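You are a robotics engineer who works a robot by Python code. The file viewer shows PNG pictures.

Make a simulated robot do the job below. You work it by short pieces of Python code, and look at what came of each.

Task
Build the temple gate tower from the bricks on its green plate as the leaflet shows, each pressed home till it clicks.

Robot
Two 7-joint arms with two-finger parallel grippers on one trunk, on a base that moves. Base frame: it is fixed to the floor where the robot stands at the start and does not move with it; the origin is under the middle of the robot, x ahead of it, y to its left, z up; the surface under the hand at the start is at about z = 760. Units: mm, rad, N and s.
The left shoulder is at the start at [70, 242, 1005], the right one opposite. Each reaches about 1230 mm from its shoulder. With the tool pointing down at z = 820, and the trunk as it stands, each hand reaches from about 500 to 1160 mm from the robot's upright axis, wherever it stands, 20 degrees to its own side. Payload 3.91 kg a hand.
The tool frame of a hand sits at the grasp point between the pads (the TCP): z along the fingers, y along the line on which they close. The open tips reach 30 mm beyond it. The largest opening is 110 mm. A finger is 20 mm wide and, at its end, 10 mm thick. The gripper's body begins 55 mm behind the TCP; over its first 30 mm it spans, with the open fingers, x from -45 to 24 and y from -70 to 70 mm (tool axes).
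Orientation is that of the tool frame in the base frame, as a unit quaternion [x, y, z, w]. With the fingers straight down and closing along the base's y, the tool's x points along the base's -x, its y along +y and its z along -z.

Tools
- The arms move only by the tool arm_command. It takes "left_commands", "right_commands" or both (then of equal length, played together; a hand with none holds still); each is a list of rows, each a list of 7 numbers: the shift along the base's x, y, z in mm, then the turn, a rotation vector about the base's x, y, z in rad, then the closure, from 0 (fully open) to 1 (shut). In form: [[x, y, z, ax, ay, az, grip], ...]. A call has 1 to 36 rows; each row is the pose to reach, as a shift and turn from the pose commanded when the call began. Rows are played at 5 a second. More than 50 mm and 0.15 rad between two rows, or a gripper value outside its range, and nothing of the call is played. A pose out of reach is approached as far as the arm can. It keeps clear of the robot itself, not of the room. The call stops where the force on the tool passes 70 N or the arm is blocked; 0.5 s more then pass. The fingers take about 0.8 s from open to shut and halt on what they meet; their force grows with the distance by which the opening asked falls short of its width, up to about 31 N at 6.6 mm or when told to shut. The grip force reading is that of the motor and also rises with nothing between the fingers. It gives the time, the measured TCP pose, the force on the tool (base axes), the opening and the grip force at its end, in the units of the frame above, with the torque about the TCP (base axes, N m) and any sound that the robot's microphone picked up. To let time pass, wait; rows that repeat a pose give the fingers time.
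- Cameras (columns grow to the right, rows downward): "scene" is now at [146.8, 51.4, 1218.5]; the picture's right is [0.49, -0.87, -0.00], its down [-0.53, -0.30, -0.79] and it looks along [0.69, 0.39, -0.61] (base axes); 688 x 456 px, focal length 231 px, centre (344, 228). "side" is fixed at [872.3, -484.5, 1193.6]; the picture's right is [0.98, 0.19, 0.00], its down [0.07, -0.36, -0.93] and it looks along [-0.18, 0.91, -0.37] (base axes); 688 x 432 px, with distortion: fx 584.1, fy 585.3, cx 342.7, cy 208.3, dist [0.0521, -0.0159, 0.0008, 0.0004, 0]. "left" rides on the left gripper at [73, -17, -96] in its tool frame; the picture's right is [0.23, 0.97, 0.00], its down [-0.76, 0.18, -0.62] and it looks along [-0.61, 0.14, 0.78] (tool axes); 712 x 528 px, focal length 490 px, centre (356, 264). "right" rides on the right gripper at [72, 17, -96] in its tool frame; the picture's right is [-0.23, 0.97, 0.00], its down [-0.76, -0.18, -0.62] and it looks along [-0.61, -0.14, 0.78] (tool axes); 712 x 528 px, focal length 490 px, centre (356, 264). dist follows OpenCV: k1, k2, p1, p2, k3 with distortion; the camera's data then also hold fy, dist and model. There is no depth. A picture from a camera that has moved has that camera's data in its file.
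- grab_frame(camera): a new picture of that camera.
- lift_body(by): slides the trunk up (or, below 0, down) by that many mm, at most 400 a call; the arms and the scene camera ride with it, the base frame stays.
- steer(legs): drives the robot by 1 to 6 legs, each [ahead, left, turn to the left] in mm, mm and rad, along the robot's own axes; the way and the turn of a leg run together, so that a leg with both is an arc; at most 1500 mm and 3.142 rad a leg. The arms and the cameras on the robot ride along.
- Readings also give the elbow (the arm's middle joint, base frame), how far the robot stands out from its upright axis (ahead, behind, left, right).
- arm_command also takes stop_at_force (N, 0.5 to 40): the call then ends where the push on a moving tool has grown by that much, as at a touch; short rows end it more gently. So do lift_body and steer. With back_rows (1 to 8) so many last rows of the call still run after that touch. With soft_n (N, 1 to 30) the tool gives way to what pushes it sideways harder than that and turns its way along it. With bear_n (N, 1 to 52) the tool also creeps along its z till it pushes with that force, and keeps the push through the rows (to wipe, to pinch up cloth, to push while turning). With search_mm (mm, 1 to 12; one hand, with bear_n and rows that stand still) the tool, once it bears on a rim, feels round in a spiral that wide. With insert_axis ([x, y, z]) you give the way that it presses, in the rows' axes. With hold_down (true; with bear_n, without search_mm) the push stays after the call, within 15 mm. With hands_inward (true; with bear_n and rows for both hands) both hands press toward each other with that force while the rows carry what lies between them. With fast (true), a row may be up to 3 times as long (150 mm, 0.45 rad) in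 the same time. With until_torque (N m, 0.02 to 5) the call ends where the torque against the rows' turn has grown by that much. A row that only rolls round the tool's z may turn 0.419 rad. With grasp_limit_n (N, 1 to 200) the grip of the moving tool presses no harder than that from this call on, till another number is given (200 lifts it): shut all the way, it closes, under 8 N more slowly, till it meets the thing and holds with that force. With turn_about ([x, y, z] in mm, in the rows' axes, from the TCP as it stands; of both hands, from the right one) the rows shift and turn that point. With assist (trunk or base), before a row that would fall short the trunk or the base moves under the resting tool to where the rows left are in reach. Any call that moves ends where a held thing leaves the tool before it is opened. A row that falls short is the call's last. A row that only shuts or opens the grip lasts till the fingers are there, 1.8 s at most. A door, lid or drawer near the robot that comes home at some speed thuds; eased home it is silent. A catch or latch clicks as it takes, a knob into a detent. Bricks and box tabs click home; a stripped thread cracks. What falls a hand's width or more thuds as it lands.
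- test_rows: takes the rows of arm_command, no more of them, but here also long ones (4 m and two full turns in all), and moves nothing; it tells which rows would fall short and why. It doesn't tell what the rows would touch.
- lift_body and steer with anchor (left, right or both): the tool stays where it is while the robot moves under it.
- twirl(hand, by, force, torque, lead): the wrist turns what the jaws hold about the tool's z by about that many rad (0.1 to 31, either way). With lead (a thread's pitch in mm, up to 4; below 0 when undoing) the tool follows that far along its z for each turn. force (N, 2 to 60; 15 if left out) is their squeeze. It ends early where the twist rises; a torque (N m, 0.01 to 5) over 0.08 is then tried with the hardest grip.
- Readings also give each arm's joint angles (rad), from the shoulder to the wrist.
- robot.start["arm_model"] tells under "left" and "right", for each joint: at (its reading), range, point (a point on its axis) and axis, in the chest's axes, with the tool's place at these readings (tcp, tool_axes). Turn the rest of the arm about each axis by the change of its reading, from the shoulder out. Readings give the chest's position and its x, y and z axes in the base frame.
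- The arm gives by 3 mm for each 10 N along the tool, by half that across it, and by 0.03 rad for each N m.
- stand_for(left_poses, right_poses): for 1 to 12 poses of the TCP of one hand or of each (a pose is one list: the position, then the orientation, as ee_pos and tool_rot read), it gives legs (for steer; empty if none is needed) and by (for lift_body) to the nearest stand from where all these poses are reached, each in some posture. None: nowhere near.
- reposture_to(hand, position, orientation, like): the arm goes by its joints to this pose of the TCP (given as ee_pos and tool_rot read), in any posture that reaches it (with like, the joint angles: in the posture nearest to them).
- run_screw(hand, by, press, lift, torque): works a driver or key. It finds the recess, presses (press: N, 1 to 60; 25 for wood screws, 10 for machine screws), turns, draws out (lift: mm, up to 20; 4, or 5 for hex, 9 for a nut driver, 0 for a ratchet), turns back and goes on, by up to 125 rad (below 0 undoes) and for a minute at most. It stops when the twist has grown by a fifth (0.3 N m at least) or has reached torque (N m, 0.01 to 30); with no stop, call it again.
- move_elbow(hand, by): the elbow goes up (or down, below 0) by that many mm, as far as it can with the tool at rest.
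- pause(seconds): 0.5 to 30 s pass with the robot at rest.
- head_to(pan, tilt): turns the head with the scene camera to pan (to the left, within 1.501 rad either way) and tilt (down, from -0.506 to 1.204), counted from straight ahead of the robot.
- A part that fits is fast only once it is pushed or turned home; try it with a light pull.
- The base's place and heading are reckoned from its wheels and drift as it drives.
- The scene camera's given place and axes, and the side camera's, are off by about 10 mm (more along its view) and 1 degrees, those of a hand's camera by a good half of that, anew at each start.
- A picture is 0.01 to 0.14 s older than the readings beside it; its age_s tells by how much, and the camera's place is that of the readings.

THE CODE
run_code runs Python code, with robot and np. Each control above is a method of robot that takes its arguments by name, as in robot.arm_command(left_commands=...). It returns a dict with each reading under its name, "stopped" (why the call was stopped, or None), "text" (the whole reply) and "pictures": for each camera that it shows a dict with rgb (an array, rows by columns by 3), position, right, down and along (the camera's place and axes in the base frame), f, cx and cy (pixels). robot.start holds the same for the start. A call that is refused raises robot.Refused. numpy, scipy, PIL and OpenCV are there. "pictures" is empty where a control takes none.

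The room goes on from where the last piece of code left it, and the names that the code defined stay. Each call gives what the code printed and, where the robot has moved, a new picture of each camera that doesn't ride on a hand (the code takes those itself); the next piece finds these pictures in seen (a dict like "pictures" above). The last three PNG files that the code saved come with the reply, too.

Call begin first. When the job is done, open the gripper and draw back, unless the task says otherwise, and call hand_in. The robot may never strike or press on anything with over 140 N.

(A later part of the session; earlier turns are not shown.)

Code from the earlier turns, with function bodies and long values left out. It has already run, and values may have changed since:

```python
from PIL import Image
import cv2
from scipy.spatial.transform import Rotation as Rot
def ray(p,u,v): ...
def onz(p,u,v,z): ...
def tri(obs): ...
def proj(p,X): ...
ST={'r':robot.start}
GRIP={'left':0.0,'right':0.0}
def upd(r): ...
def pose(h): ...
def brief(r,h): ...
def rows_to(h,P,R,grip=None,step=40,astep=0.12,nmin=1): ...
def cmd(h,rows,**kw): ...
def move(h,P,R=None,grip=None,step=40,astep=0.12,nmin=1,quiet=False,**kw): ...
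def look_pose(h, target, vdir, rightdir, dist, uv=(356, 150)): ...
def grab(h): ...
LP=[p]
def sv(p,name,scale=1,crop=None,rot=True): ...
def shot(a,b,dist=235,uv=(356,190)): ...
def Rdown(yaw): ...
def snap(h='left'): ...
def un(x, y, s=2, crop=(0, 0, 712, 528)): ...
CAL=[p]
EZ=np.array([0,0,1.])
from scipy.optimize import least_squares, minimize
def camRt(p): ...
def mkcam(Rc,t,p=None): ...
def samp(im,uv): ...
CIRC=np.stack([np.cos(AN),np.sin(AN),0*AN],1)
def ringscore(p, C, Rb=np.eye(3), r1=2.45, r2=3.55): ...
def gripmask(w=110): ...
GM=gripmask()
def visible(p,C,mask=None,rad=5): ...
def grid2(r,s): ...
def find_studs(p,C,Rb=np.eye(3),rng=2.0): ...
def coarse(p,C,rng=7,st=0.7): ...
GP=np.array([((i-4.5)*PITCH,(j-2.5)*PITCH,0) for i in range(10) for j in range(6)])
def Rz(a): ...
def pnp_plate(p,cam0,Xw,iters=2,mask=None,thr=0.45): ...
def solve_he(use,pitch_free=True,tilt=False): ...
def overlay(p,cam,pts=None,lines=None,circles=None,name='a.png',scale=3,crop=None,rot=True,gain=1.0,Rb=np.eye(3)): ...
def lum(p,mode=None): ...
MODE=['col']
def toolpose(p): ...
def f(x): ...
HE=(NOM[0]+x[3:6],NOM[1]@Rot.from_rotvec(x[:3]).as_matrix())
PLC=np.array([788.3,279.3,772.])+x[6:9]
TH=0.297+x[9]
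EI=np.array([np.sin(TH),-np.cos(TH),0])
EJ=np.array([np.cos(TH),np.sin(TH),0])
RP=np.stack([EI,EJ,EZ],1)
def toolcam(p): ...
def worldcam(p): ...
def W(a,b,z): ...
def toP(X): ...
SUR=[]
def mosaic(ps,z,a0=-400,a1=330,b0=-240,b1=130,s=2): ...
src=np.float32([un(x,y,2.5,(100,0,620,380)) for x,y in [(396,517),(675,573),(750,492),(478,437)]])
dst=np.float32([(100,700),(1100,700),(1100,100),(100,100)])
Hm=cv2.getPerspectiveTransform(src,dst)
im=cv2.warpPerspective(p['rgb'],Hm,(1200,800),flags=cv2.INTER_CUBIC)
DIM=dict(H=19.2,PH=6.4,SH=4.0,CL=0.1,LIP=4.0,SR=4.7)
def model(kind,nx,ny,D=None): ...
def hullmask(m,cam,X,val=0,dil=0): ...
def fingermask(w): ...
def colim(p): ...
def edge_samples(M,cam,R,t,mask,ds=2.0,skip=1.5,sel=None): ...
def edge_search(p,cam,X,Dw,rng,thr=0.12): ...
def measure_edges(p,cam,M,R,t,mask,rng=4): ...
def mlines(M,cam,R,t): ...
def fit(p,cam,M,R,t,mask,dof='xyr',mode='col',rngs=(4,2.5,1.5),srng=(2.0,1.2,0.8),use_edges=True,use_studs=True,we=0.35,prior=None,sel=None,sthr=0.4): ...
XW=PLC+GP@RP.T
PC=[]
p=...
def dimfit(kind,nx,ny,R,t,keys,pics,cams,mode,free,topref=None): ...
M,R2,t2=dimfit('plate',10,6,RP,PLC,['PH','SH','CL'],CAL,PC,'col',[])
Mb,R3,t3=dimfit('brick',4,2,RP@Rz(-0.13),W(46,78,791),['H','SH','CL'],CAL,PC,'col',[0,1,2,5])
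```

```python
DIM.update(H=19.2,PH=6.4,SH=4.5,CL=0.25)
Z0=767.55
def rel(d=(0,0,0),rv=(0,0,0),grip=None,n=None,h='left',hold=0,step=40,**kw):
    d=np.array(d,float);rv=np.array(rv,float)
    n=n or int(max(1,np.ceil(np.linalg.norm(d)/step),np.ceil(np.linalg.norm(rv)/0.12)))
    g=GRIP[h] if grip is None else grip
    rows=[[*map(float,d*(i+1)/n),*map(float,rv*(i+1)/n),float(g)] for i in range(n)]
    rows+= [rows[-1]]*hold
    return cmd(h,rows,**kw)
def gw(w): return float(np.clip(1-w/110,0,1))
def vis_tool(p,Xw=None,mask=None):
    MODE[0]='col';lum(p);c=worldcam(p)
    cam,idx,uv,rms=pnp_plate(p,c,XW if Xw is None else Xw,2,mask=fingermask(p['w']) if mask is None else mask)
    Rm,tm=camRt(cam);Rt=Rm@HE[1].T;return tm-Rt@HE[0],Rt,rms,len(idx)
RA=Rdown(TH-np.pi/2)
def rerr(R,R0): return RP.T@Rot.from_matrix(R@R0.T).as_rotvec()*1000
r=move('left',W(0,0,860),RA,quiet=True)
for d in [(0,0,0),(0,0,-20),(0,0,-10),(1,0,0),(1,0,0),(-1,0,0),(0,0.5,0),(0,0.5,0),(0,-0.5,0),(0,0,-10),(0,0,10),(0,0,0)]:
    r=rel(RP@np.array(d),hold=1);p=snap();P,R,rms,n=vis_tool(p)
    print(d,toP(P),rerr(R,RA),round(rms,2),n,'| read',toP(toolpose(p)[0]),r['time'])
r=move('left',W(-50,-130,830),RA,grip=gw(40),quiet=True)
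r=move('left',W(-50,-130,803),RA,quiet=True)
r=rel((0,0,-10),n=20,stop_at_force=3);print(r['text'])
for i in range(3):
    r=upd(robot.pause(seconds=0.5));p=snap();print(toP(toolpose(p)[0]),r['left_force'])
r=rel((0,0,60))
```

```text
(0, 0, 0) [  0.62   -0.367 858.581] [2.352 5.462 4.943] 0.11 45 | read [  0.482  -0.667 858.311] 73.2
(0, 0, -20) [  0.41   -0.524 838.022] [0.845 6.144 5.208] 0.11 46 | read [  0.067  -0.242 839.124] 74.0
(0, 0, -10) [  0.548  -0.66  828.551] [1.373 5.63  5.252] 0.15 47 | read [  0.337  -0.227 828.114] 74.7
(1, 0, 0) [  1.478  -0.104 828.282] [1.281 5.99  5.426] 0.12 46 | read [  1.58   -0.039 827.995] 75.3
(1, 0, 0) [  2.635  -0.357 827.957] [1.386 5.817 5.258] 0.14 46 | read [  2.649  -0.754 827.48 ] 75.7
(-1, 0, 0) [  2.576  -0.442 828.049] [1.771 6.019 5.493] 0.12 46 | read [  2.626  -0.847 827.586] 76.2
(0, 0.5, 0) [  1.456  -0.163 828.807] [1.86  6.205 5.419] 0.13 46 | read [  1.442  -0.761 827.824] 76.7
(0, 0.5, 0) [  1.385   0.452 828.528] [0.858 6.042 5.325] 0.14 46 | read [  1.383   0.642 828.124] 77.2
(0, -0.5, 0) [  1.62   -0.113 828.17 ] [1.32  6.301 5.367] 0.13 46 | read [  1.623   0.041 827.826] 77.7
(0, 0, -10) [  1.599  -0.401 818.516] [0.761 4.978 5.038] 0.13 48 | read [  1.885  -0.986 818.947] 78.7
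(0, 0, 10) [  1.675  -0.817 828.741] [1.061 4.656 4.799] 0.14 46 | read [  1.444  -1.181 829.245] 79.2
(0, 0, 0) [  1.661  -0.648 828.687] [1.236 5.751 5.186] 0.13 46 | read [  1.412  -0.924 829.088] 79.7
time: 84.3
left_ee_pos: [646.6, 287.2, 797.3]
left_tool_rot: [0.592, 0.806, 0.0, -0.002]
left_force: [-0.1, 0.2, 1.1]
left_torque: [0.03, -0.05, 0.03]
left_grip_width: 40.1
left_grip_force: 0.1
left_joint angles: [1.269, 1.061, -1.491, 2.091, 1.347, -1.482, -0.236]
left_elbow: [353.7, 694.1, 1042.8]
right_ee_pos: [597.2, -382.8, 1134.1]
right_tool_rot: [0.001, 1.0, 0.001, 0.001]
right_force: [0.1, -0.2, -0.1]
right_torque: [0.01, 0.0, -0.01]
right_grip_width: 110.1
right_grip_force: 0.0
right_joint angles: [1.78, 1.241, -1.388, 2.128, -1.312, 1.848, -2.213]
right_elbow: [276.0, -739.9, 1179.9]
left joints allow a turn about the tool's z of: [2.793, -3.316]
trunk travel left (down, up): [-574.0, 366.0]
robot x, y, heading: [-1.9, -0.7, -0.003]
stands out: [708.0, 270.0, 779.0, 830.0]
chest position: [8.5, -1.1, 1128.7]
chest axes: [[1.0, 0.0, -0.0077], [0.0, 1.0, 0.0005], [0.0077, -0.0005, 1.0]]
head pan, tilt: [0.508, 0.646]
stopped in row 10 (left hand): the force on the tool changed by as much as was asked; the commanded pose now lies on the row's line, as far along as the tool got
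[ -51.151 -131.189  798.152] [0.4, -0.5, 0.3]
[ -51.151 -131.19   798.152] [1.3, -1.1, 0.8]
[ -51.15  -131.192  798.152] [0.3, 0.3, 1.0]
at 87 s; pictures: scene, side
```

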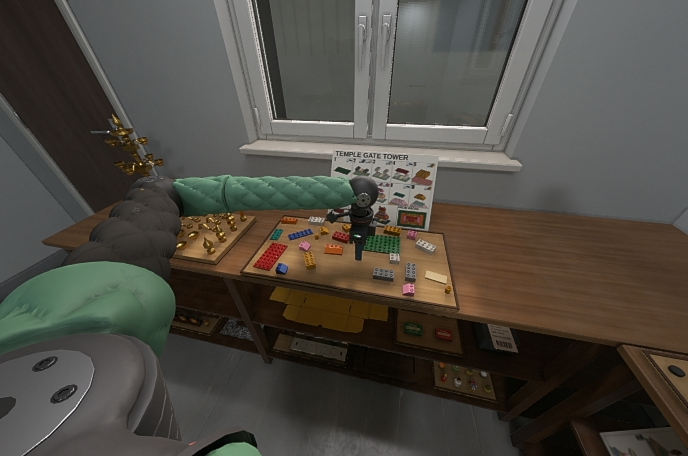

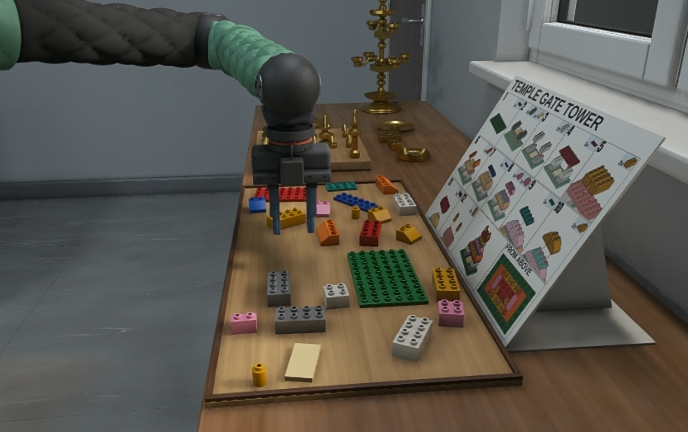

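```python
SPOSE=[RP.copy(),np.array([PLC[0],PLC[1],Z0+6.4])]
PLACED=[dict(name='green',M=model('plate',10,6),R=np.eye(3),t=np.array([0,0,-6.4]),mode='col')]
def occluded(o,X,M,R,t,grow=0.3):
    # does the segment o->X pass through the part (convex body, or its studs' slab if X lies lower)?
    o=R.T@(o-t);X=(X-t)@R;d=X-o
    a=M['nx']*8+grow;b=M['ny']*8+grow;h=M['h']
    pl=[((1,0,0),a),((-1,0,0),a),((0,1,0),b),((0,-1,0),b),((0,0,1),h+0.0),((0,0,-1),0)]
    if M['kind']=='slope':
        n=np.array([h-DIM['LIP'],0,16.]);n/=np.linalg.norm(n);pl.append((n,n[2]*h+grow))
    lo=np.zeros(len(X));hi=np.ones(len(X))*0.999
    for n,c in pl:
        n=np.array(n,float);den=d@n;num=c-o@n
        with np.errstate(divide='ignore',invalid='ignore'): s=num/den
        lo=np.where(den<0,np.maximum(lo,s),lo);hi=np.where(den>0,np.minimum(hi,s),hi)
    occ=lo<hi
    for s in M['studs']:
        for dz in(1.0,3.5):
            c=s-[0,0,dz];u=((c-o)@d.T)/(d*d).sum(1);dist=np.linalg.norm(o+d*u[:,None]-c,axis=1)
            occ|=(dist<4.7)&(X[:,2]<s[2]-2)&(u<1)
    return occ
def heldmask(w,held=None):
    m=fingermask(w)
    if held is not None:
        M,R,t=held;c=mkcam(HE[1],HE[0])
        V=np.r_[M['verts'],np.array([s+q*4.7 for s in M['studs'] for q in CIRC[::3]]).reshape(-1,3)]
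        hullmask(m,c,V@R.T+t,0,3)
    return m
def struct_fit(p,held=None,crng=4,init=None):
    """camera in the structure frame; returns tool pose in that frame"""
    cw=worldcam(p);Rc,tc=camRt(cw);Rs,ts=SPOSE
    Rc=Rs.T@Rc;tc=Rs.T@(tc-ts);mask=heldmask(p['w'],held)
    lum(p,'col');lum(p,'gray');cam=mkcam(Rc,tc,p)
    X=np.concatenate([q['M']['studs']@q['R'].T+q['t'] for q in PLACED]);md=np.concatenate([[q['mode']]*len(q['M']['studs']) for q in PLACED])
    own=np.concatenate([[q['name']]*len(q['M']['studs']) for q in PLACED])
    def vis(cam,rad):
        v=visible(cam,X,mask,rad);pts=(X[:,None,:]+CIRC[::3]*3.8).reshape(-1,3)
        for q in PLACED[1:]: v&=~occluded(cam['position'],pts,q['M'],q['R'],q['t']).reshape(len(X),-1).any(1)
        return v
    v=vis(cam,5);G=grid2(crng,0.8);s=np.zeros(len(G))
    for m in('col','gray'):
        MODE[0]=m;u=v&(md==m)
        if u.any(): s+=ringscore(cam,(G[:,None,:]+X[u][None]).reshape(-1,3)).reshape(len(G),-1).sum(1)
    cam['position']=cam['position']-G[s.argmax()];R0=Rc.copy()
    for sr in(1.6,0.8):
        v=vis(cam,4);idx=[];uv=[]
        for m in('col','gray'):
            MODE[0]=m;u=np.where(v&(md==m))[0]
            if len(u):
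                F,sc=find_studs(cam,X[u],rng=sr);ok=sc>0.42
                if ok.any(): idx+=list(u[ok]);uv+=list(proj(cam,F[ok]))
        idx=np.array(idx);uv=np.array(uv);Rc,tc=camRt(cam)
        def f(x):
            R=Rot.from_rotvec(x[:3]).as_matrix()@Rc
            return np.r_[(proj(mkcam(R,tc+x[3:]),X[idx])-uv).ravel(),Rot.from_matrix(R@R0.T).as_rotvec()[:2]*0.15/0.002]
        o=least_squares(f,np.zeros(6),loss='soft_l1',f_scale=0.2)
        cam=mkcam(Rot.from_rotvec(o.x[:3]).as_matrix()@Rc,tc+o.x[3:],p)
    Rm,tm=camRt(cam);Rt=Rm@HE[1].T;Pt=tm-Rt@HE[0]
    e=proj(cam,X[idx])-uv
    info=dict(n=len(idx),nvis=int(v.sum()),rms=round(float(np.sqrt(np.mean(e**2))),2))
    per={str(k):(int((own[idx]==k).sum()),e[own[idx]==k].mean(0).round(2).tolist()) for k in dict.fromkeys(own[idx])}
    return dict(P=Pt,R=Rt,cam=cam,info=info,per=per,X=X[idx],uv=uv)
def coarse_part(p,cam,M,R,t,mode,mask,rng=6,arng=0.15):
    MODE[0]=mode;lum(p);c2=mkcam(*camRt(cam),p);best=(-9,None,None);G=grid2(rng,1.0)
    for a in np.arange(-arng,arng+1e-6,0.03):
        R2=R@Rz(a);Sw=M['studs']@R2.T+t;v=visible(c2,Sw,mask,3)
        if not v.any(): continue
        s=ringscore(c2,(G[:,None,:]+Sw[v][None]).reshape(-1,3)).reshape(len(G),-1).mean(1)
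        if s.max()>best[0]: best=(s.max(),R2,t+G[s.argmax()])
    return best
PARTS={}
def addpart(name,kind,nx,ny,a,b,deg,mode='col'):
    PARTS[name]=dict(name=name,M=model(kind,nx,ny),R=RP@Rz(np.radians(deg)),t=W(a,b,Z0),mode=mode)
# part frames are as they will lie on the plate; slopes fall toward their +x
addpart('grayA','brick',2,4,31,-157,90,'gray');addpart('grayB','brick',2,4,114,-130,-1,'gray')
addpart('tile','tile',2,4,196,-133,78);addpart('whiteA','brick',2,4,169,3,60,'gray');addpart('whiteB','brick',2,4,-269,84,90,'gray')
def yawof(R): return np.degrees(np.arctan2(*(RP.T@R)[[1,0],0]))
def see_part(name,p=None,do_coarse=True,img='a.png',dof='xyr',rng=6,arng=0.15):
    q=PARTS[name];p=p or snap();cam=worldcam(p);mask=fingermask(p['w']);R,t=q['R'],q['t'];M=q['M'];s=None
    if do_coarse and len(M['studs']): s,R,t=coarse_part(p,cam,M,R,t,q['mode'],mask,rng,arng)
    kw=dict(rngs=(14,8,4,2,1.5),srng=(1,)*5) if M['kind']=='tile' else {}
    R,t,info=fit(p,cam,M,R,t,mask,dof,q['mode'],**kw)
    q['R'],q['t']=R,t
    P,Rt=toolpose(p)
    print(name,'at',toP(t),'yaw',round(yawof(R),2),'score',s and round(s,2),info,'in tool',Rt.T@(t-P))
    if img: overlay(p,cam,lines=mlines(M,cam,R,t),circles=M['studs']@R.T+t,name=img,scale=2,crop=(60,0,660,400),gain=1.3)
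    return p
def toolR_for(R,flip=False):
    # tool y along the part's y, tool x along the part's -x (as in RA); flip turns it by 180 degrees
    return R@(np.diag([-1.,1,-1]) if not flip else np.diag([1.,-1,-1]))
def yawtool(R): 
    y=np.arctan2(-R[1,0],-R[0,0]);return (y-(TH-np.pi/2)+2.7)%(2*np.pi)-2.7   # relative to RA, in (-2.7,3.58)
def goto(P,R,grip=None,step=40,hold=1,**kw):
    # like move, but turns the way that the wrist allows
    p0,R0=pose('left');dy=yawtool(R)-yawtool(R0);d=np.array(P)-p0
    n=int(max(1,np.ceil(np.linalg.norm(d)/step),np.ceil(abs(dy)/0.13)));g=GRIP['left'] if grip is None else grip
    if abs(dy)>2.6:
        goto(p0+d/2,Rz(-dy/2)@R,grip,step,0,**kw);return goto(P,R,grip,step,hold,**kw)
    rv=Rot.from_matrix(R@R0.T).as_rotvec()
    r=rel(d,rv,g,n=n,hold=hold,**kw)
    if r['stopped']: print('STOPPED',r['stopped'])
    return r
q=PARTS['grayB']
r=goto(pose('left')[0]*[1,1,0]+[0,0,880],RA,gw(90))
r=goto(q['t']*[1,1,0]+[0,0,850],toolR_for(q['R']),gw(90))
p=see_part('grayB')
```

```text
grayB at [ 114.361 -130.71   767.55 ] yaw -2.25 score 0.8 {'ns': 8, 'ne': 128, 'rs': 0.27, 're': 0.25} in tool [ 0.646 -0.543 81.712]
at 89 s; pictures: scene, side, a.png
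```

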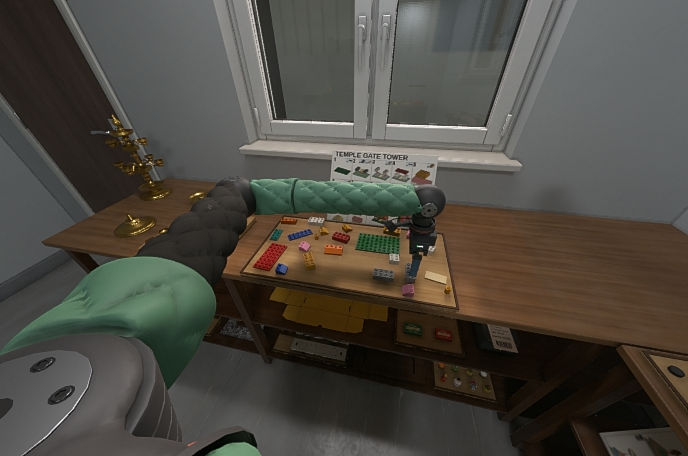

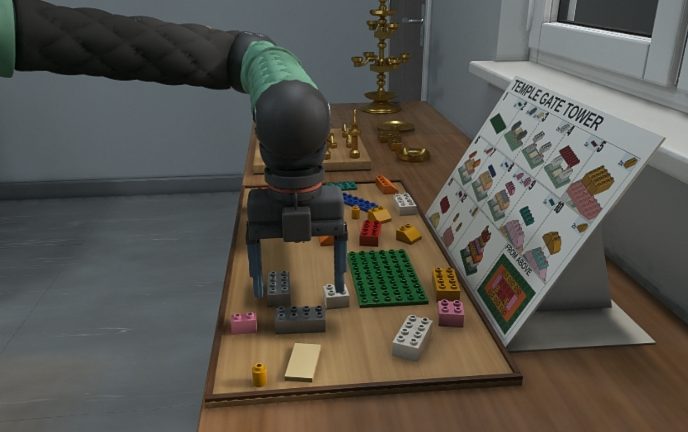

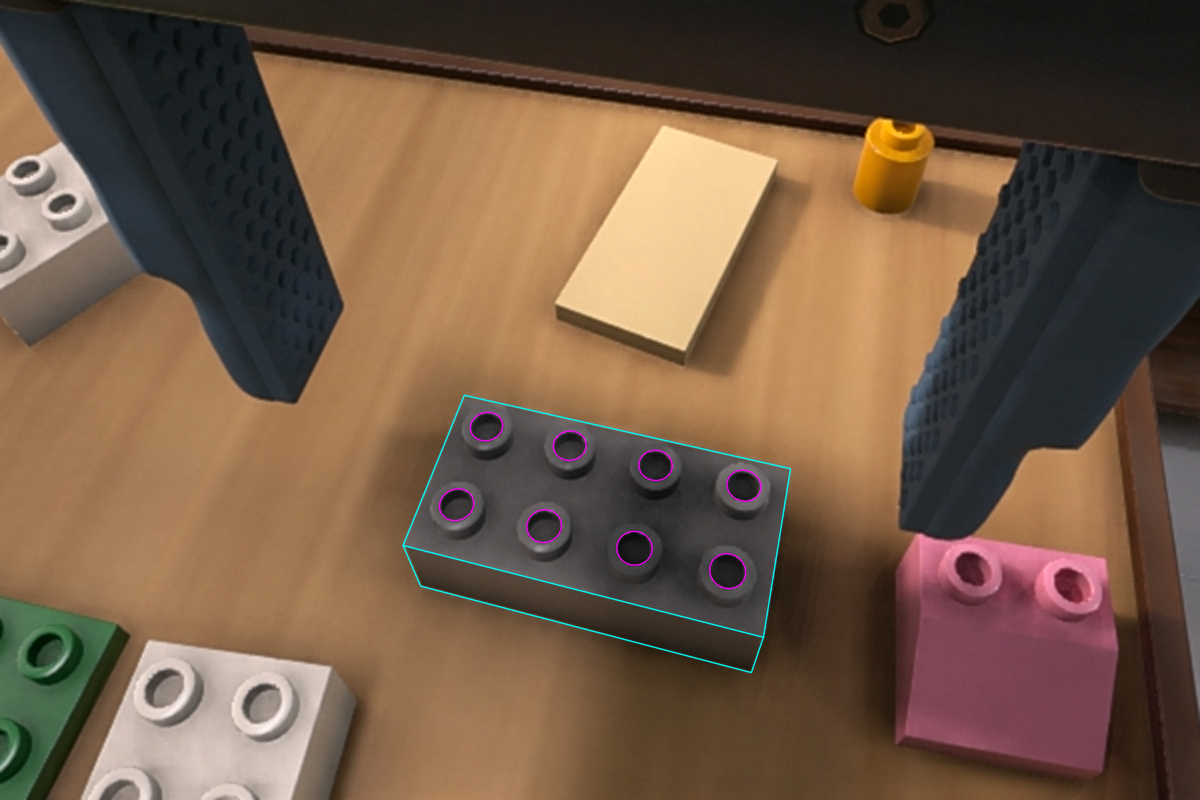

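```python
def tilt(R): return (Rot.from_matrix(R).as_rotvec()*1000).round(1)
def align_pick(name,p,Rt,z,off=(0,0),grip=None,**kw):
    q=PARTS[name];P,R=toolpose(p)
    tgt=q['t']+q['R']@np.array([off[0],off[1],0]);tgt[2]=z
    d=tgt-P;rv=Rot.from_matrix(Rt@R.T).as_rotvec()
    r=rel(d,rv,grip,hold=2,**kw)
    if r['stopped']: print('STOPPED',r['stopped'])
    return r
def close(g=1.0,**kw):
    r=rel(grip=g,hold=2,**kw);print('grip',r['left_grip_width'],r['left_grip_force'],r['left_force'],r['stopped']);return r
HELD={}
def see_held(name,R0=None,t0=None,p=None,img='b.png',big=False):
    q=PARTS[name];p=p or snap();M=q['M'];cam=toolcam(p)
    if R0 is None: R0,t0=HELD['R'],HELD['t']
    kw=dict(rngs=(8,4,2.5,1.5),srng=(2.4,2,1.2,0.8)) if big else {}
    R,t,info=fit(p,cam,M,R0,t0,fingermask(p['w']+3),'all',q['mode'],prior=[2,2,2,.03,.03,.03],**kw)
    HELD.update(name=name,R=R,t=t,M=M)
    Rn=np.round(R);print('held',name,'t',t,'rot(mrad)',tilt(R@Rn.T),info)
    if img: overlay(p,cam,lines=mlines(M,cam,R,t),circles=M['studs']@R.T+t,Rb=R,name=img,scale=3,crop=(150,20,570,340),gain=1.3)
    return p
q=PARTS['grayB'];Rt=toolR_for(q['R'])
align_pick('grayB',p,Rt,827,grip=gw(76))
p=see_part('grayB',do_coarse=False,dof='xyzr');zz=q['t'][2]
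align_pick('grayB',p,Rt,zz+37,step=12,stop_at_force=6)
r=close()
r=rel((0,0,60),step=20,hold=1);brief(r,'left')
p=see_held('grayB',np.diag([-1.,1,-1]),np.array([0,0,37.]),big=True)
```

```text
grayB at [ 114.588 -129.526  767.512] yaw -2.16 score None {'ns': 8, 'ne': 127, 'rs': 0.3, 're': 0.32} in tool [-0.774 -0.433 60.764]
grip 62.2 30.6 [-0.7, 0.1, 0.0] None
t 94.9 left pos [695.6, 128.6, 864.8] q [0.609, 0.793, 0.001, 0.001] F [0.8, 0.2, 0.5] T [-0.01, -0.03, -0.02] w 62.2 gf 30.7 stop None {}
held grayB t [ 0.169 -0.321 36.993] rot(mrad) [ 8.3 -7.1 -3.1] {'ns': 7, 'ne': 94, 'rs': 0.35, 're': 0.09}
at 95 s; pictures: scene, side, a.png, b.png
```

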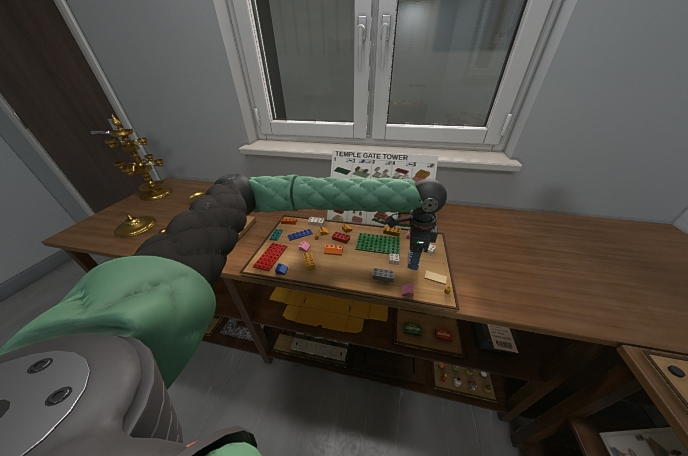

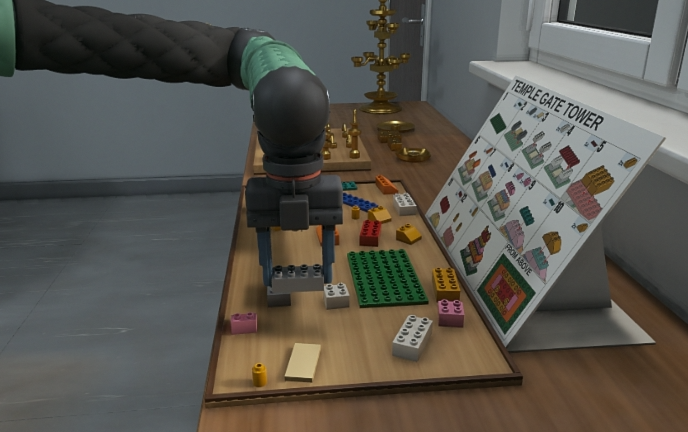

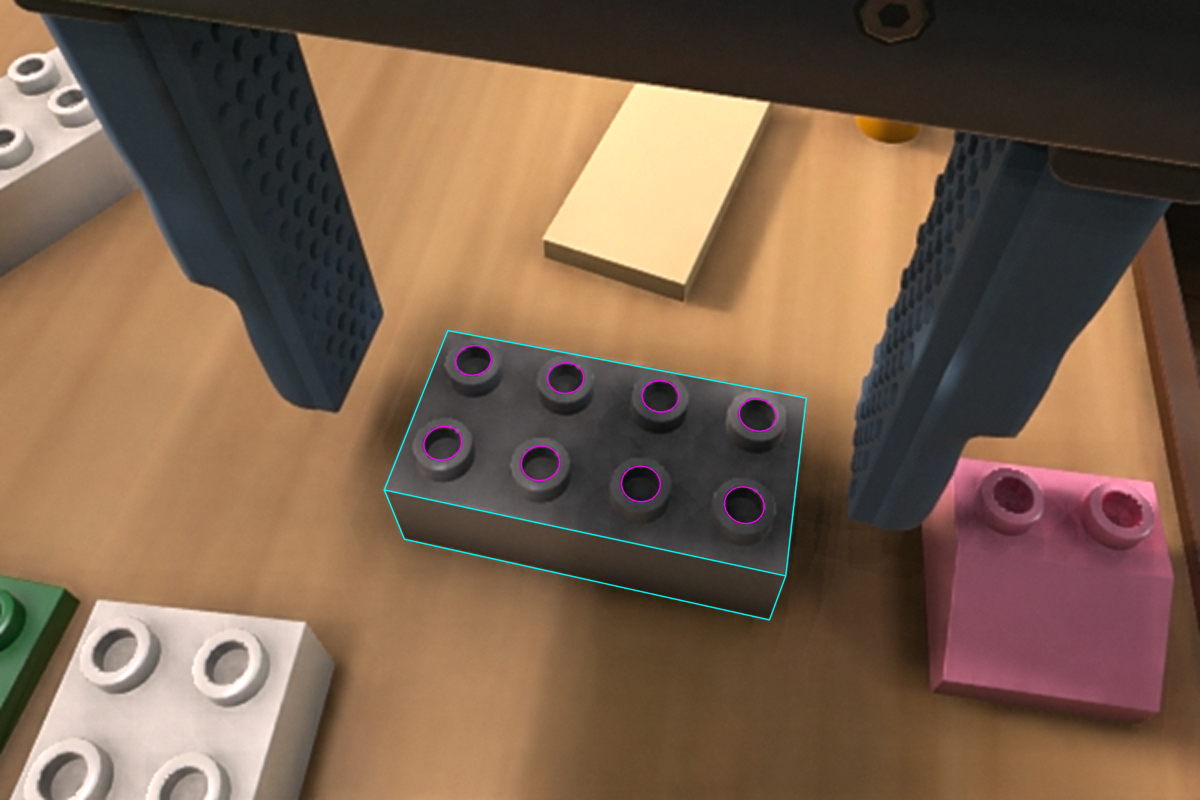

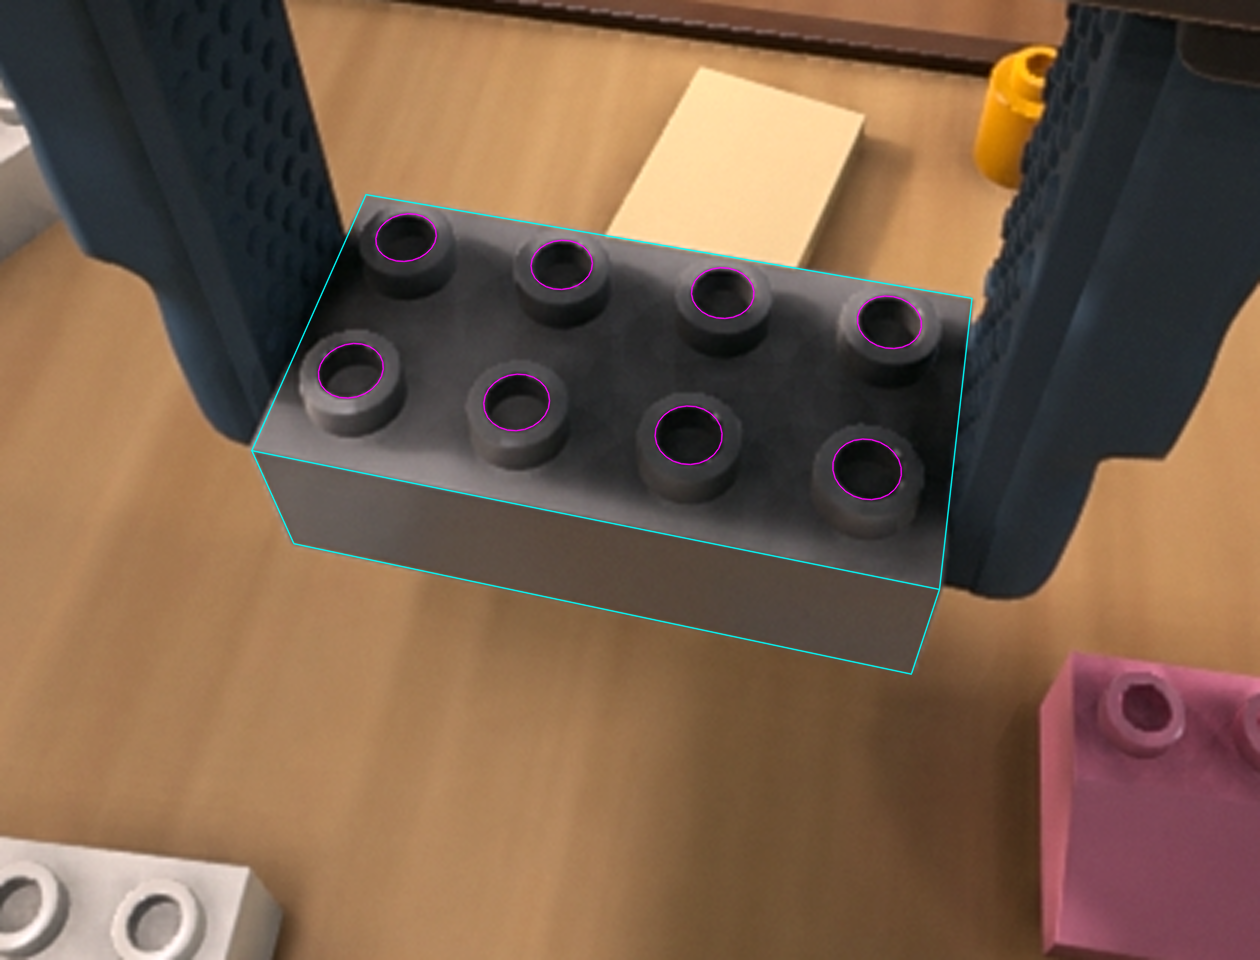

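```python
def heldT(): return (HELD['M'],HELD['R'],HELD['t'])
TGT={}
def set_target(a,b,z,deg=0): TGT.update(R=Rz(np.radians(deg)),t=np.array([a,b,z],float))
def tool_for(dz):
    Rs,ts=SPOSE;Rw=Rs@TGT['R'];tw=ts+Rs@(TGT['t']+[0,0,dz]);R=Rw@HELD['R'].T
    return tw-R@HELD['t'],R
def measure(refit=True,img=None,verbose=True):
    p=snap()
    if refit:
        q=PARTS[HELD['name']]
        R,t,info=fit(p,toolcam(p),q['M'],HELD['R'],HELD['t'],fingermask(p['w']+3),'all',q['mode'],prior=[2,2,2,.03,.03,.03]);HELD.update(R=R,t=t)
    s=struct_fit(p,heldT());s['p']=p
    s['Rp']=s['R']@HELD['R'];s['tp']=s['P']+s['R']@HELD['t']
    s['e']=s['tp']-TGT['t'];s['er']=Rot.from_matrix(s['Rp']@TGT['R'].T).as_rotvec()
    if verbose: print('err',s['e'],'mrad',(s['er']*1000).round(1),s['info'],'| in hand',HELD['t'],tilt(HELD['R']@np.round(HELD['R']).T),'| F',ST['r']['left_force'],'T',ST['r']['left_torque'])
    if img:
        M=HELD['M']
        overlay(p,s['cam'],lines=mlines(M,s['cam'],s['Rp'],s['tp']),circles=np.r_[s['X'],M['studs']@s['Rp'].T+s['tp']],name=img,scale=2,crop=(60,0,660,400),gain=1.3)
    return s
def correct(s,dz,rot=True,**kw):
    Rs=SPOSE[0]
    dR=Rot.from_rotvec(-s['er']*(1 if rot is True else np.array(rot))).as_matrix()
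    Pn=TGT['t']+[0,0,dz]-dR@s['R']@HELD['t']
    r=rel(Rs@(Pn-s['P']),Rs@Rot.from_matrix(dR).as_rotvec(),hold=2,**kw)
    if r['stopped']: print('STOPPED',r['stopped'])
    return r
def sounds(r): 
    return [l for l in r['text'].split('\n') if any(k in l.lower() for k in('click','sound','heard','thud','stopped','search','felt','micro'))]
set_target(48,0,0)
goto(*tool_for(45));s=measure();print(s['per'])
correct(s,15);s=measure()
correct(s,7);s=measure(img='a.png')
```

```text
err [-1.138 -0.014 45.131] mrad [-2.6  4.  -5.4] {'n': 16, 'nvis': 16, 'rms': 0.12} | in hand [ 0.42  -0.504 36.766] [13.3 -2.7 -3.3] | F [0.3, -0.2, 0.1] T [-0.01, 0.01, -0.02]
{'green': (16, [-0.0, -0.0])}
err [-0.931 -0.412 14.304] mrad [ 9.3 -1.3  8.2] {'n': 13, 'nvis': 13, 'rms': 0.16} | in hand [ 0.552 -0.357 36.61 ] [ 6.3 -0.7 -6.5] | F [0.8, 0.4, 0.0] T [0.01, -0.01, -0.01]
err [-0.006  0.14   7.072] mrad [-3.1 -6.3 -3.2] {'n': 12, 'nvis': 12, 'rms': 0.22} | in hand [ 0.507 -0.357 36.594] [ 6.9 -3.7 -5.1] | F [-0.2, -0.6, 0.9] T [0.01, 0.03, -0.02]
at 98 s; pictures: scene, side, a.png
```

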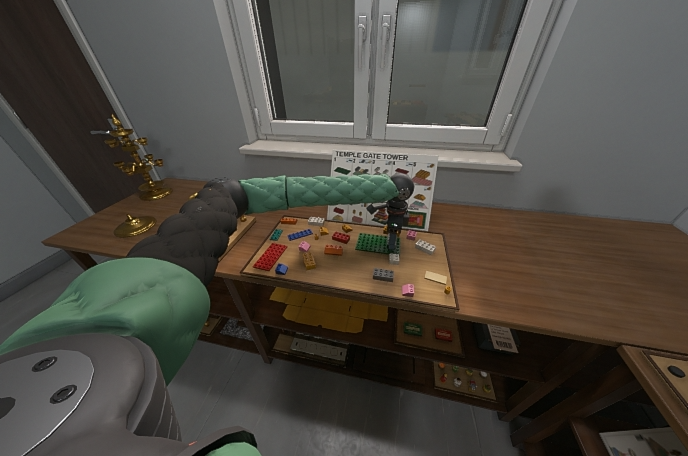

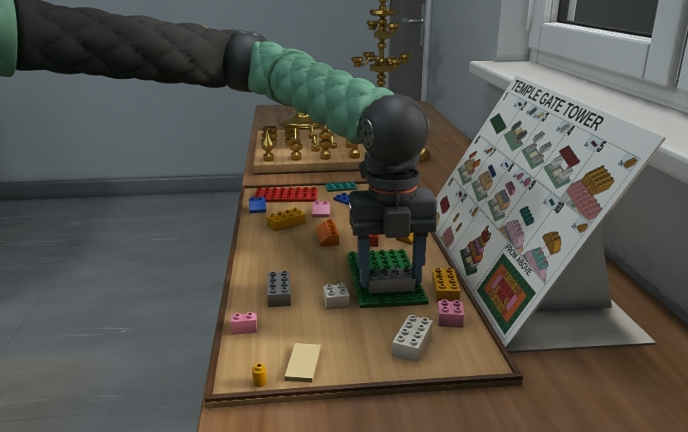

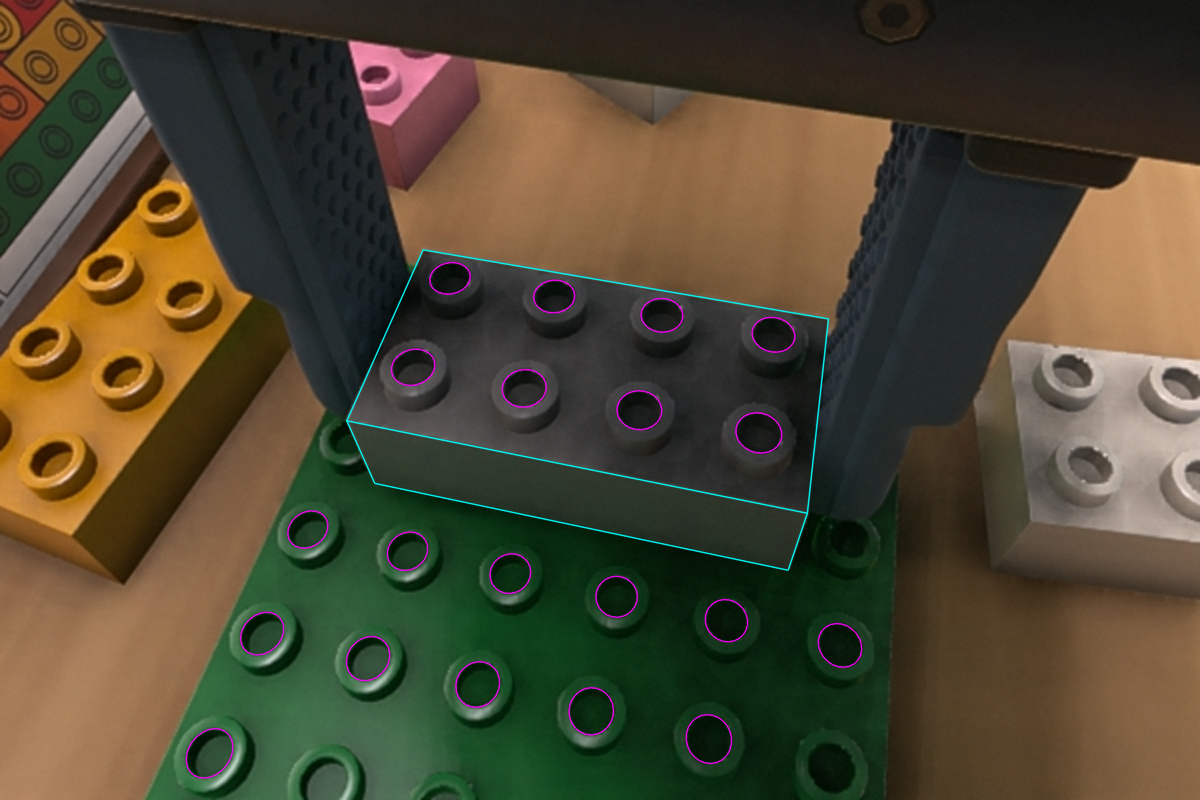

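```python
for i in range(14):
    r=rel((0,0,-1.0),hold=2);print(i,sounds(r),end=' ');s=measure()
    if r['left_force'][2]>22 or sounds(r): break
print(r['text'])
s=measure(img='a.png')
```

```text
0 [] err [0.398 0.239 6.105] mrad [-2.4 -6.3 -2.3] {'n': 12, 'nvis': 12, 'rms': 0.16} | in hand [ 0.485 -0.371 36.625] [ 7.4 -3.8 -5. ] | F [0.5, -0.8, 0.5] T [-0.04, 0.03, 0.04]
1 [] err [0.495 0.692 5.74 ] mrad [-2.8 -6.5 -2.9] {'n': 12, 'nvis': 12, 'rms': 0.18} | in hand [ 0.491 -0.362 36.611] [ 7.4 -4.1 -4.5] | F [0.3, -0.6, 0.5] T [0.02, 0.01, -0.01]
2 [] err [0.571 1.026 4.406] mrad [-5.1 -6.2 -4.1] {'n': 12, 'nvis': 12, 'rms': 0.18} | in hand [ 0.455 -0.363 36.649] [ 7.5 -4.6 -4.7] | F [-0.3, -0.3, -0.5] T [0.0, 0.03, 0.01]
3 [] err [0.303 0.011 3.483] mrad [-1.5 -5.3  0.4] {'n': 12, 'nvis': 12, 'rms': 0.18} | in hand [ 0.459 -0.321 36.642] [ 5.7 -4.6 -5.8] | F [0.3, 0.1, -0.3] T [0.0, 0.02, -0.02]
4 [] err [0.323 0.021 3.45 ] mrad [-2.  -8.  -0.1] {'n': 12, 'nvis': 12, 'rms': 0.22} | in hand [ 0.444 -0.315 36.631] [ 5.1 -5.6 -5.5] | F [-0.7, 0.5, 2.8] T [-0.04, 0.03, -0.01]
5 [] err [0.352 0.053 3.215] mrad [-1.6 -7.6  0.5] {'n': 12, 'nvis': 12, 'rms': 0.17} | in hand [ 0.429 -0.315 36.668] [ 5.4 -5.1 -5.9] | F [-1.3, 0.9, 4.8] T [0.04, 0.01, 0.01]
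6 [] err [0.307 0.009 3.258] mrad [-1.  -9.5 -0.4] {'n': 12, 'nvis': 12, 'rms': 0.15} | in hand [ 0.461 -0.32  36.595] [ 5.7 -6.1 -4.8] | F [1.6, 0.0, 7.5] T [-0.01, -0.07, -0.04]
7 [] err [0.342 0.043 3.098] mrad [-2.9 -8.4 -0.1] {'n': 12, 'nvis': 12, 'rms': 0.15} | in hand [ 0.437 -0.336 36.65 ] [ 6.1 -5.4 -5. ] | F [-2.2, 1.0, 9.8] T [0.02, 0.08, 0.03]
8 [] err [0.296 0.014 3.203] mrad [ -1.8 -10.5  -0.7] {'n': 12, 'nvis': 12, 'rms': 0.17} | in hand [ 0.454 -0.314 36.589] [ 5.2 -6.5 -4.8] | F [2.7, 0.0, 9.5] T [0.02, 0.01, -0.03]
9 [] err [0.319 0.013 3.083] mrad [-0.3 -8.3  0. ] {'n': 12, 'nvis': 12, 'rms': 0.21} | in hand [ 0.447 -0.308 36.616] [ 4.8 -5.8 -5.5] | F [-0.8, 1.2, 12.1] T [0.05, 0.06, -0.04]
10 [] err [0.334 0.03  3.003] mrad [-0.3 -6.   0.2] {'n': 12, 'nvis': 12, 'rms': 0.22} | in hand [ 0.443 -0.309 36.62 ] [ 4.9 -5.8 -5. ] | F [-0.5, 2.4, 14.2] T [0.1, 0.03, 0.02]
11 [] err [0.331 0.048 2.869] mrad [-0.2 -5.7  0.1] {'n': 12, 'nvis': 12, 'rms': 0.12} | in hand [ 0.452 -0.309 36.622] [ 5.  -5.3 -5.3] | F [-1.6, 2.4, 15.7] T [0.05, 0.08, 0.02]
12 [] err [0.362 0.072 2.724] mrad [ 0.1 -6.3  0.6] {'n': 12, 'nvis': 12, 'rms': 0.11} | in hand [ 0.443 -0.311 36.626] [ 5.  -5.5 -5.2] | F [-0.9, 2.6, 18.4] T [0.09, 0.04, -0.02]
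13 [] err [0.405 0.115 2.402] mrad [ 0.8 -4.7  1.5] {'n': 12, 'nvis': 12, 'rms': 0.15} | in hand [ 0.418 -0.289 36.651] [ 3.5 -5.6 -6.2] | F [-4.8, 0.9, 19.9] T [0.1, 0.16, 0.01]
time: 108.0
left_ee_pos: [803.0, 230.4, 813.6]
left_tool_rot: [0.597, 0.802, 0.002, 0.0]
left_force: [-4.8, 0.9, 19.9]
left_mean force: [-5.14, 1.5, 20.46]
left_torque: [0.1, 0.16, 0.01]
left_grip_width: 62.2
left_grip_force: 30.8
left_joint angles: [1.319, 0.799, -1.456, 1.719, 1.381, -1.525, -0.367]
left_elbow: [461.6, 604.8, 1036.5]
right_ee_pos: [597.8, -383.0, 1133.1]
right_tool_rot: [0.001, 1.0, 0.001, 0.002]
right_force: [0.5, 0.0, 0.3]
right_mean force: [-0.51, 0.05, -0.07]
right_torque: [0.04, 0.02, 0.0]
right_grip_width: 110.1
right_grip_force: 0.0
right_joint angles: [1.778, 1.239, -1.389, 2.126, -1.314, 1.847, -2.213]
right_elbow: [273.2, -741.5, 1181.8]
left joints allow a turn about the tool's z of: [2.618, -3.316]
trunk travel left (down, up): [-574.0, 366.0]
robot x, y, heading: [-1.9, -0.7, -0.003]
stands out: [863.0, 270.0, 690.0, 831.0]
chest position: [7.4, -2.4, 1130.6]
chest axes: [[1.0, 0.0, -0.0064], [0.0, 1.0, 0.0016], [0.0064, -0.0016, 1.0]]
head pan, tilt: [0.508, 0.646]
err [0.384 0.109 2.439] mrad [ 0.2 -4.   1.7] {'n': 12, 'nvis': 12, 'rms': 0.11} | in hand [ 0.434 -0.293 36.647] [ 3.8 -4.8 -6.3] | F [-4.8, 0.9, 19.9] T [0.1, 0.16, 0.01]
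at 108 s; pictures: scene, side, a.png
```

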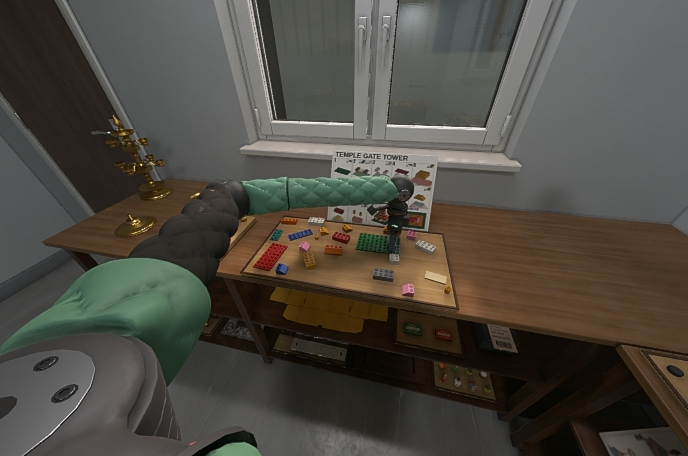

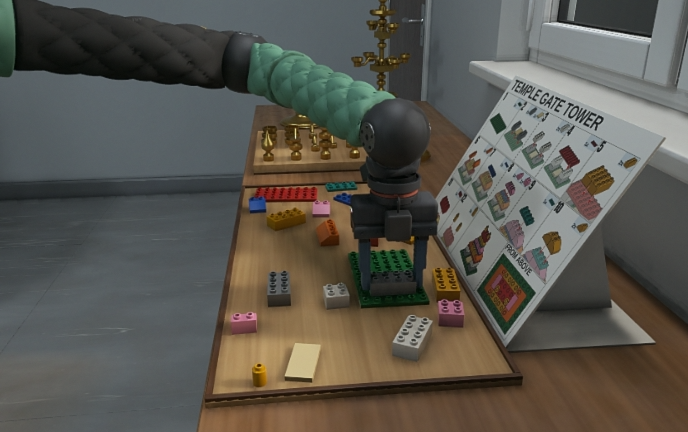

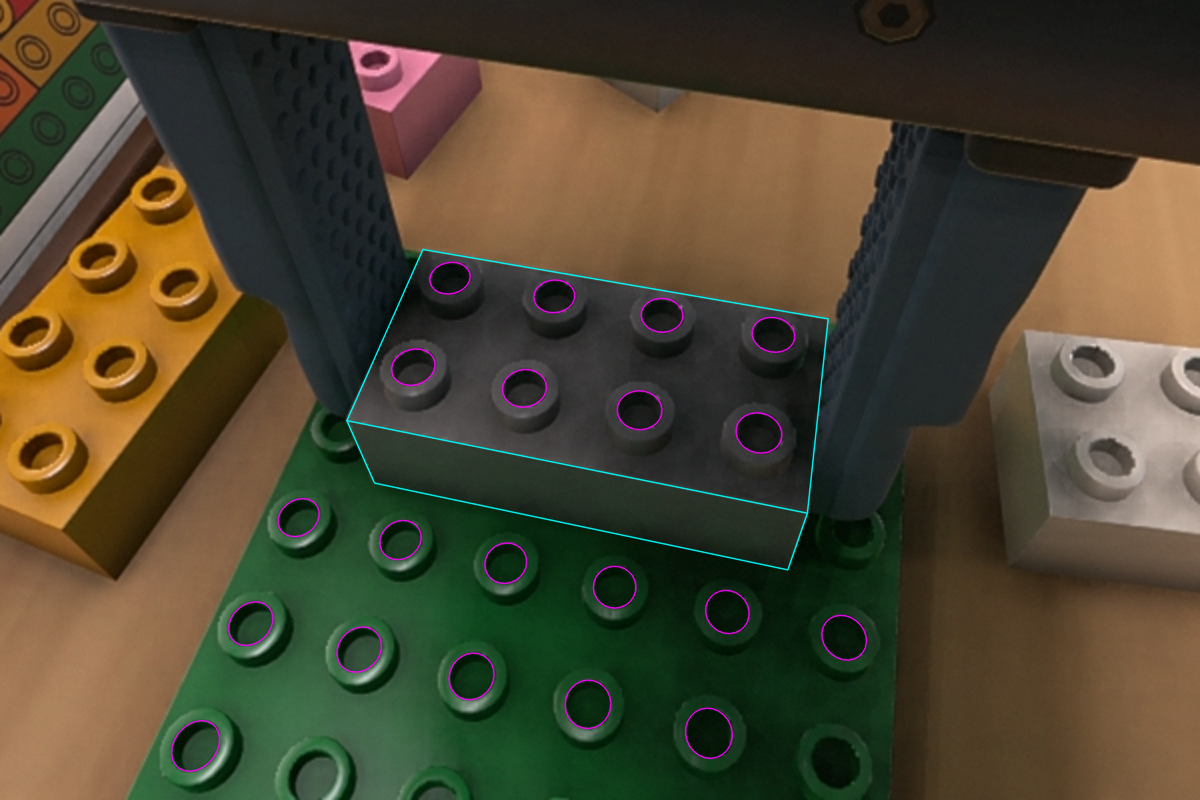

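```python
for i in range(12):
    r=rel((0,0,-1.0),hold=2);print(i,sounds(r),end=' ');s=measure()
    if r['left_force'][2]>40 or sounds(r): break
print(r['text'][-600:])
s=measure(img='a.png')
```

```text
0 ['heard: click'] err [ 0.216 -0.232  0.717] mrad [ -9.5 -20.9  -3.9] {'n': 13, 'nvis': 13, 'rms': 0.12} | in hand [ 0.586 -0.592 35.705] [ 14.3 -18.7  -1.4] | F [1.1, 0.1, 16.8] T [0.07, 0.05, -0.04]
.4, 0.4, 0.5]
right_mean force: [0.01, 0.08, 0.29]
right_torque: [-0.02, -0.01, -0.01]
right_grip_width: 110.1
right_grip_force: 0.3
right_joint angles: [1.778, 1.241, -1.389, 2.128, -1.314, 1.847, -2.213]
right_elbow: [273.2, -741.5, 1181.8]
left joints allow a turn about the tool's z of: [2.618, -3.316]
trunk travel left (down, up): [-574.0, 366.0]
robot x, y, heading: [-1.9, -0.7, -0.003]
stands out: [863.0, 270.0, 691.0, 831.0]
chest position: [7.9, -1.8, 1130.1]
chest axes: [[1.0, -0.0001, -0.0072], [0.0001, 1.0, 0.0016], [0.0072, -0.0016, 1.0]]
head pan, tilt: [0.508, 0.646]
heard: click
err [ 0.239 -0.225  0.67 ] mrad [ -8.8 -20.7  -3.8] {'n': 13, 'nvis': 13, 'rms': 0.11} | in hand [ 0.568 -0.581 35.718] [ 14.  -19.   -1.6] | F [1.1, 0.1, 16.8] T [0.07, 0.05, -0.04]
at 109 s; pictures: scene, side, a.png
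```

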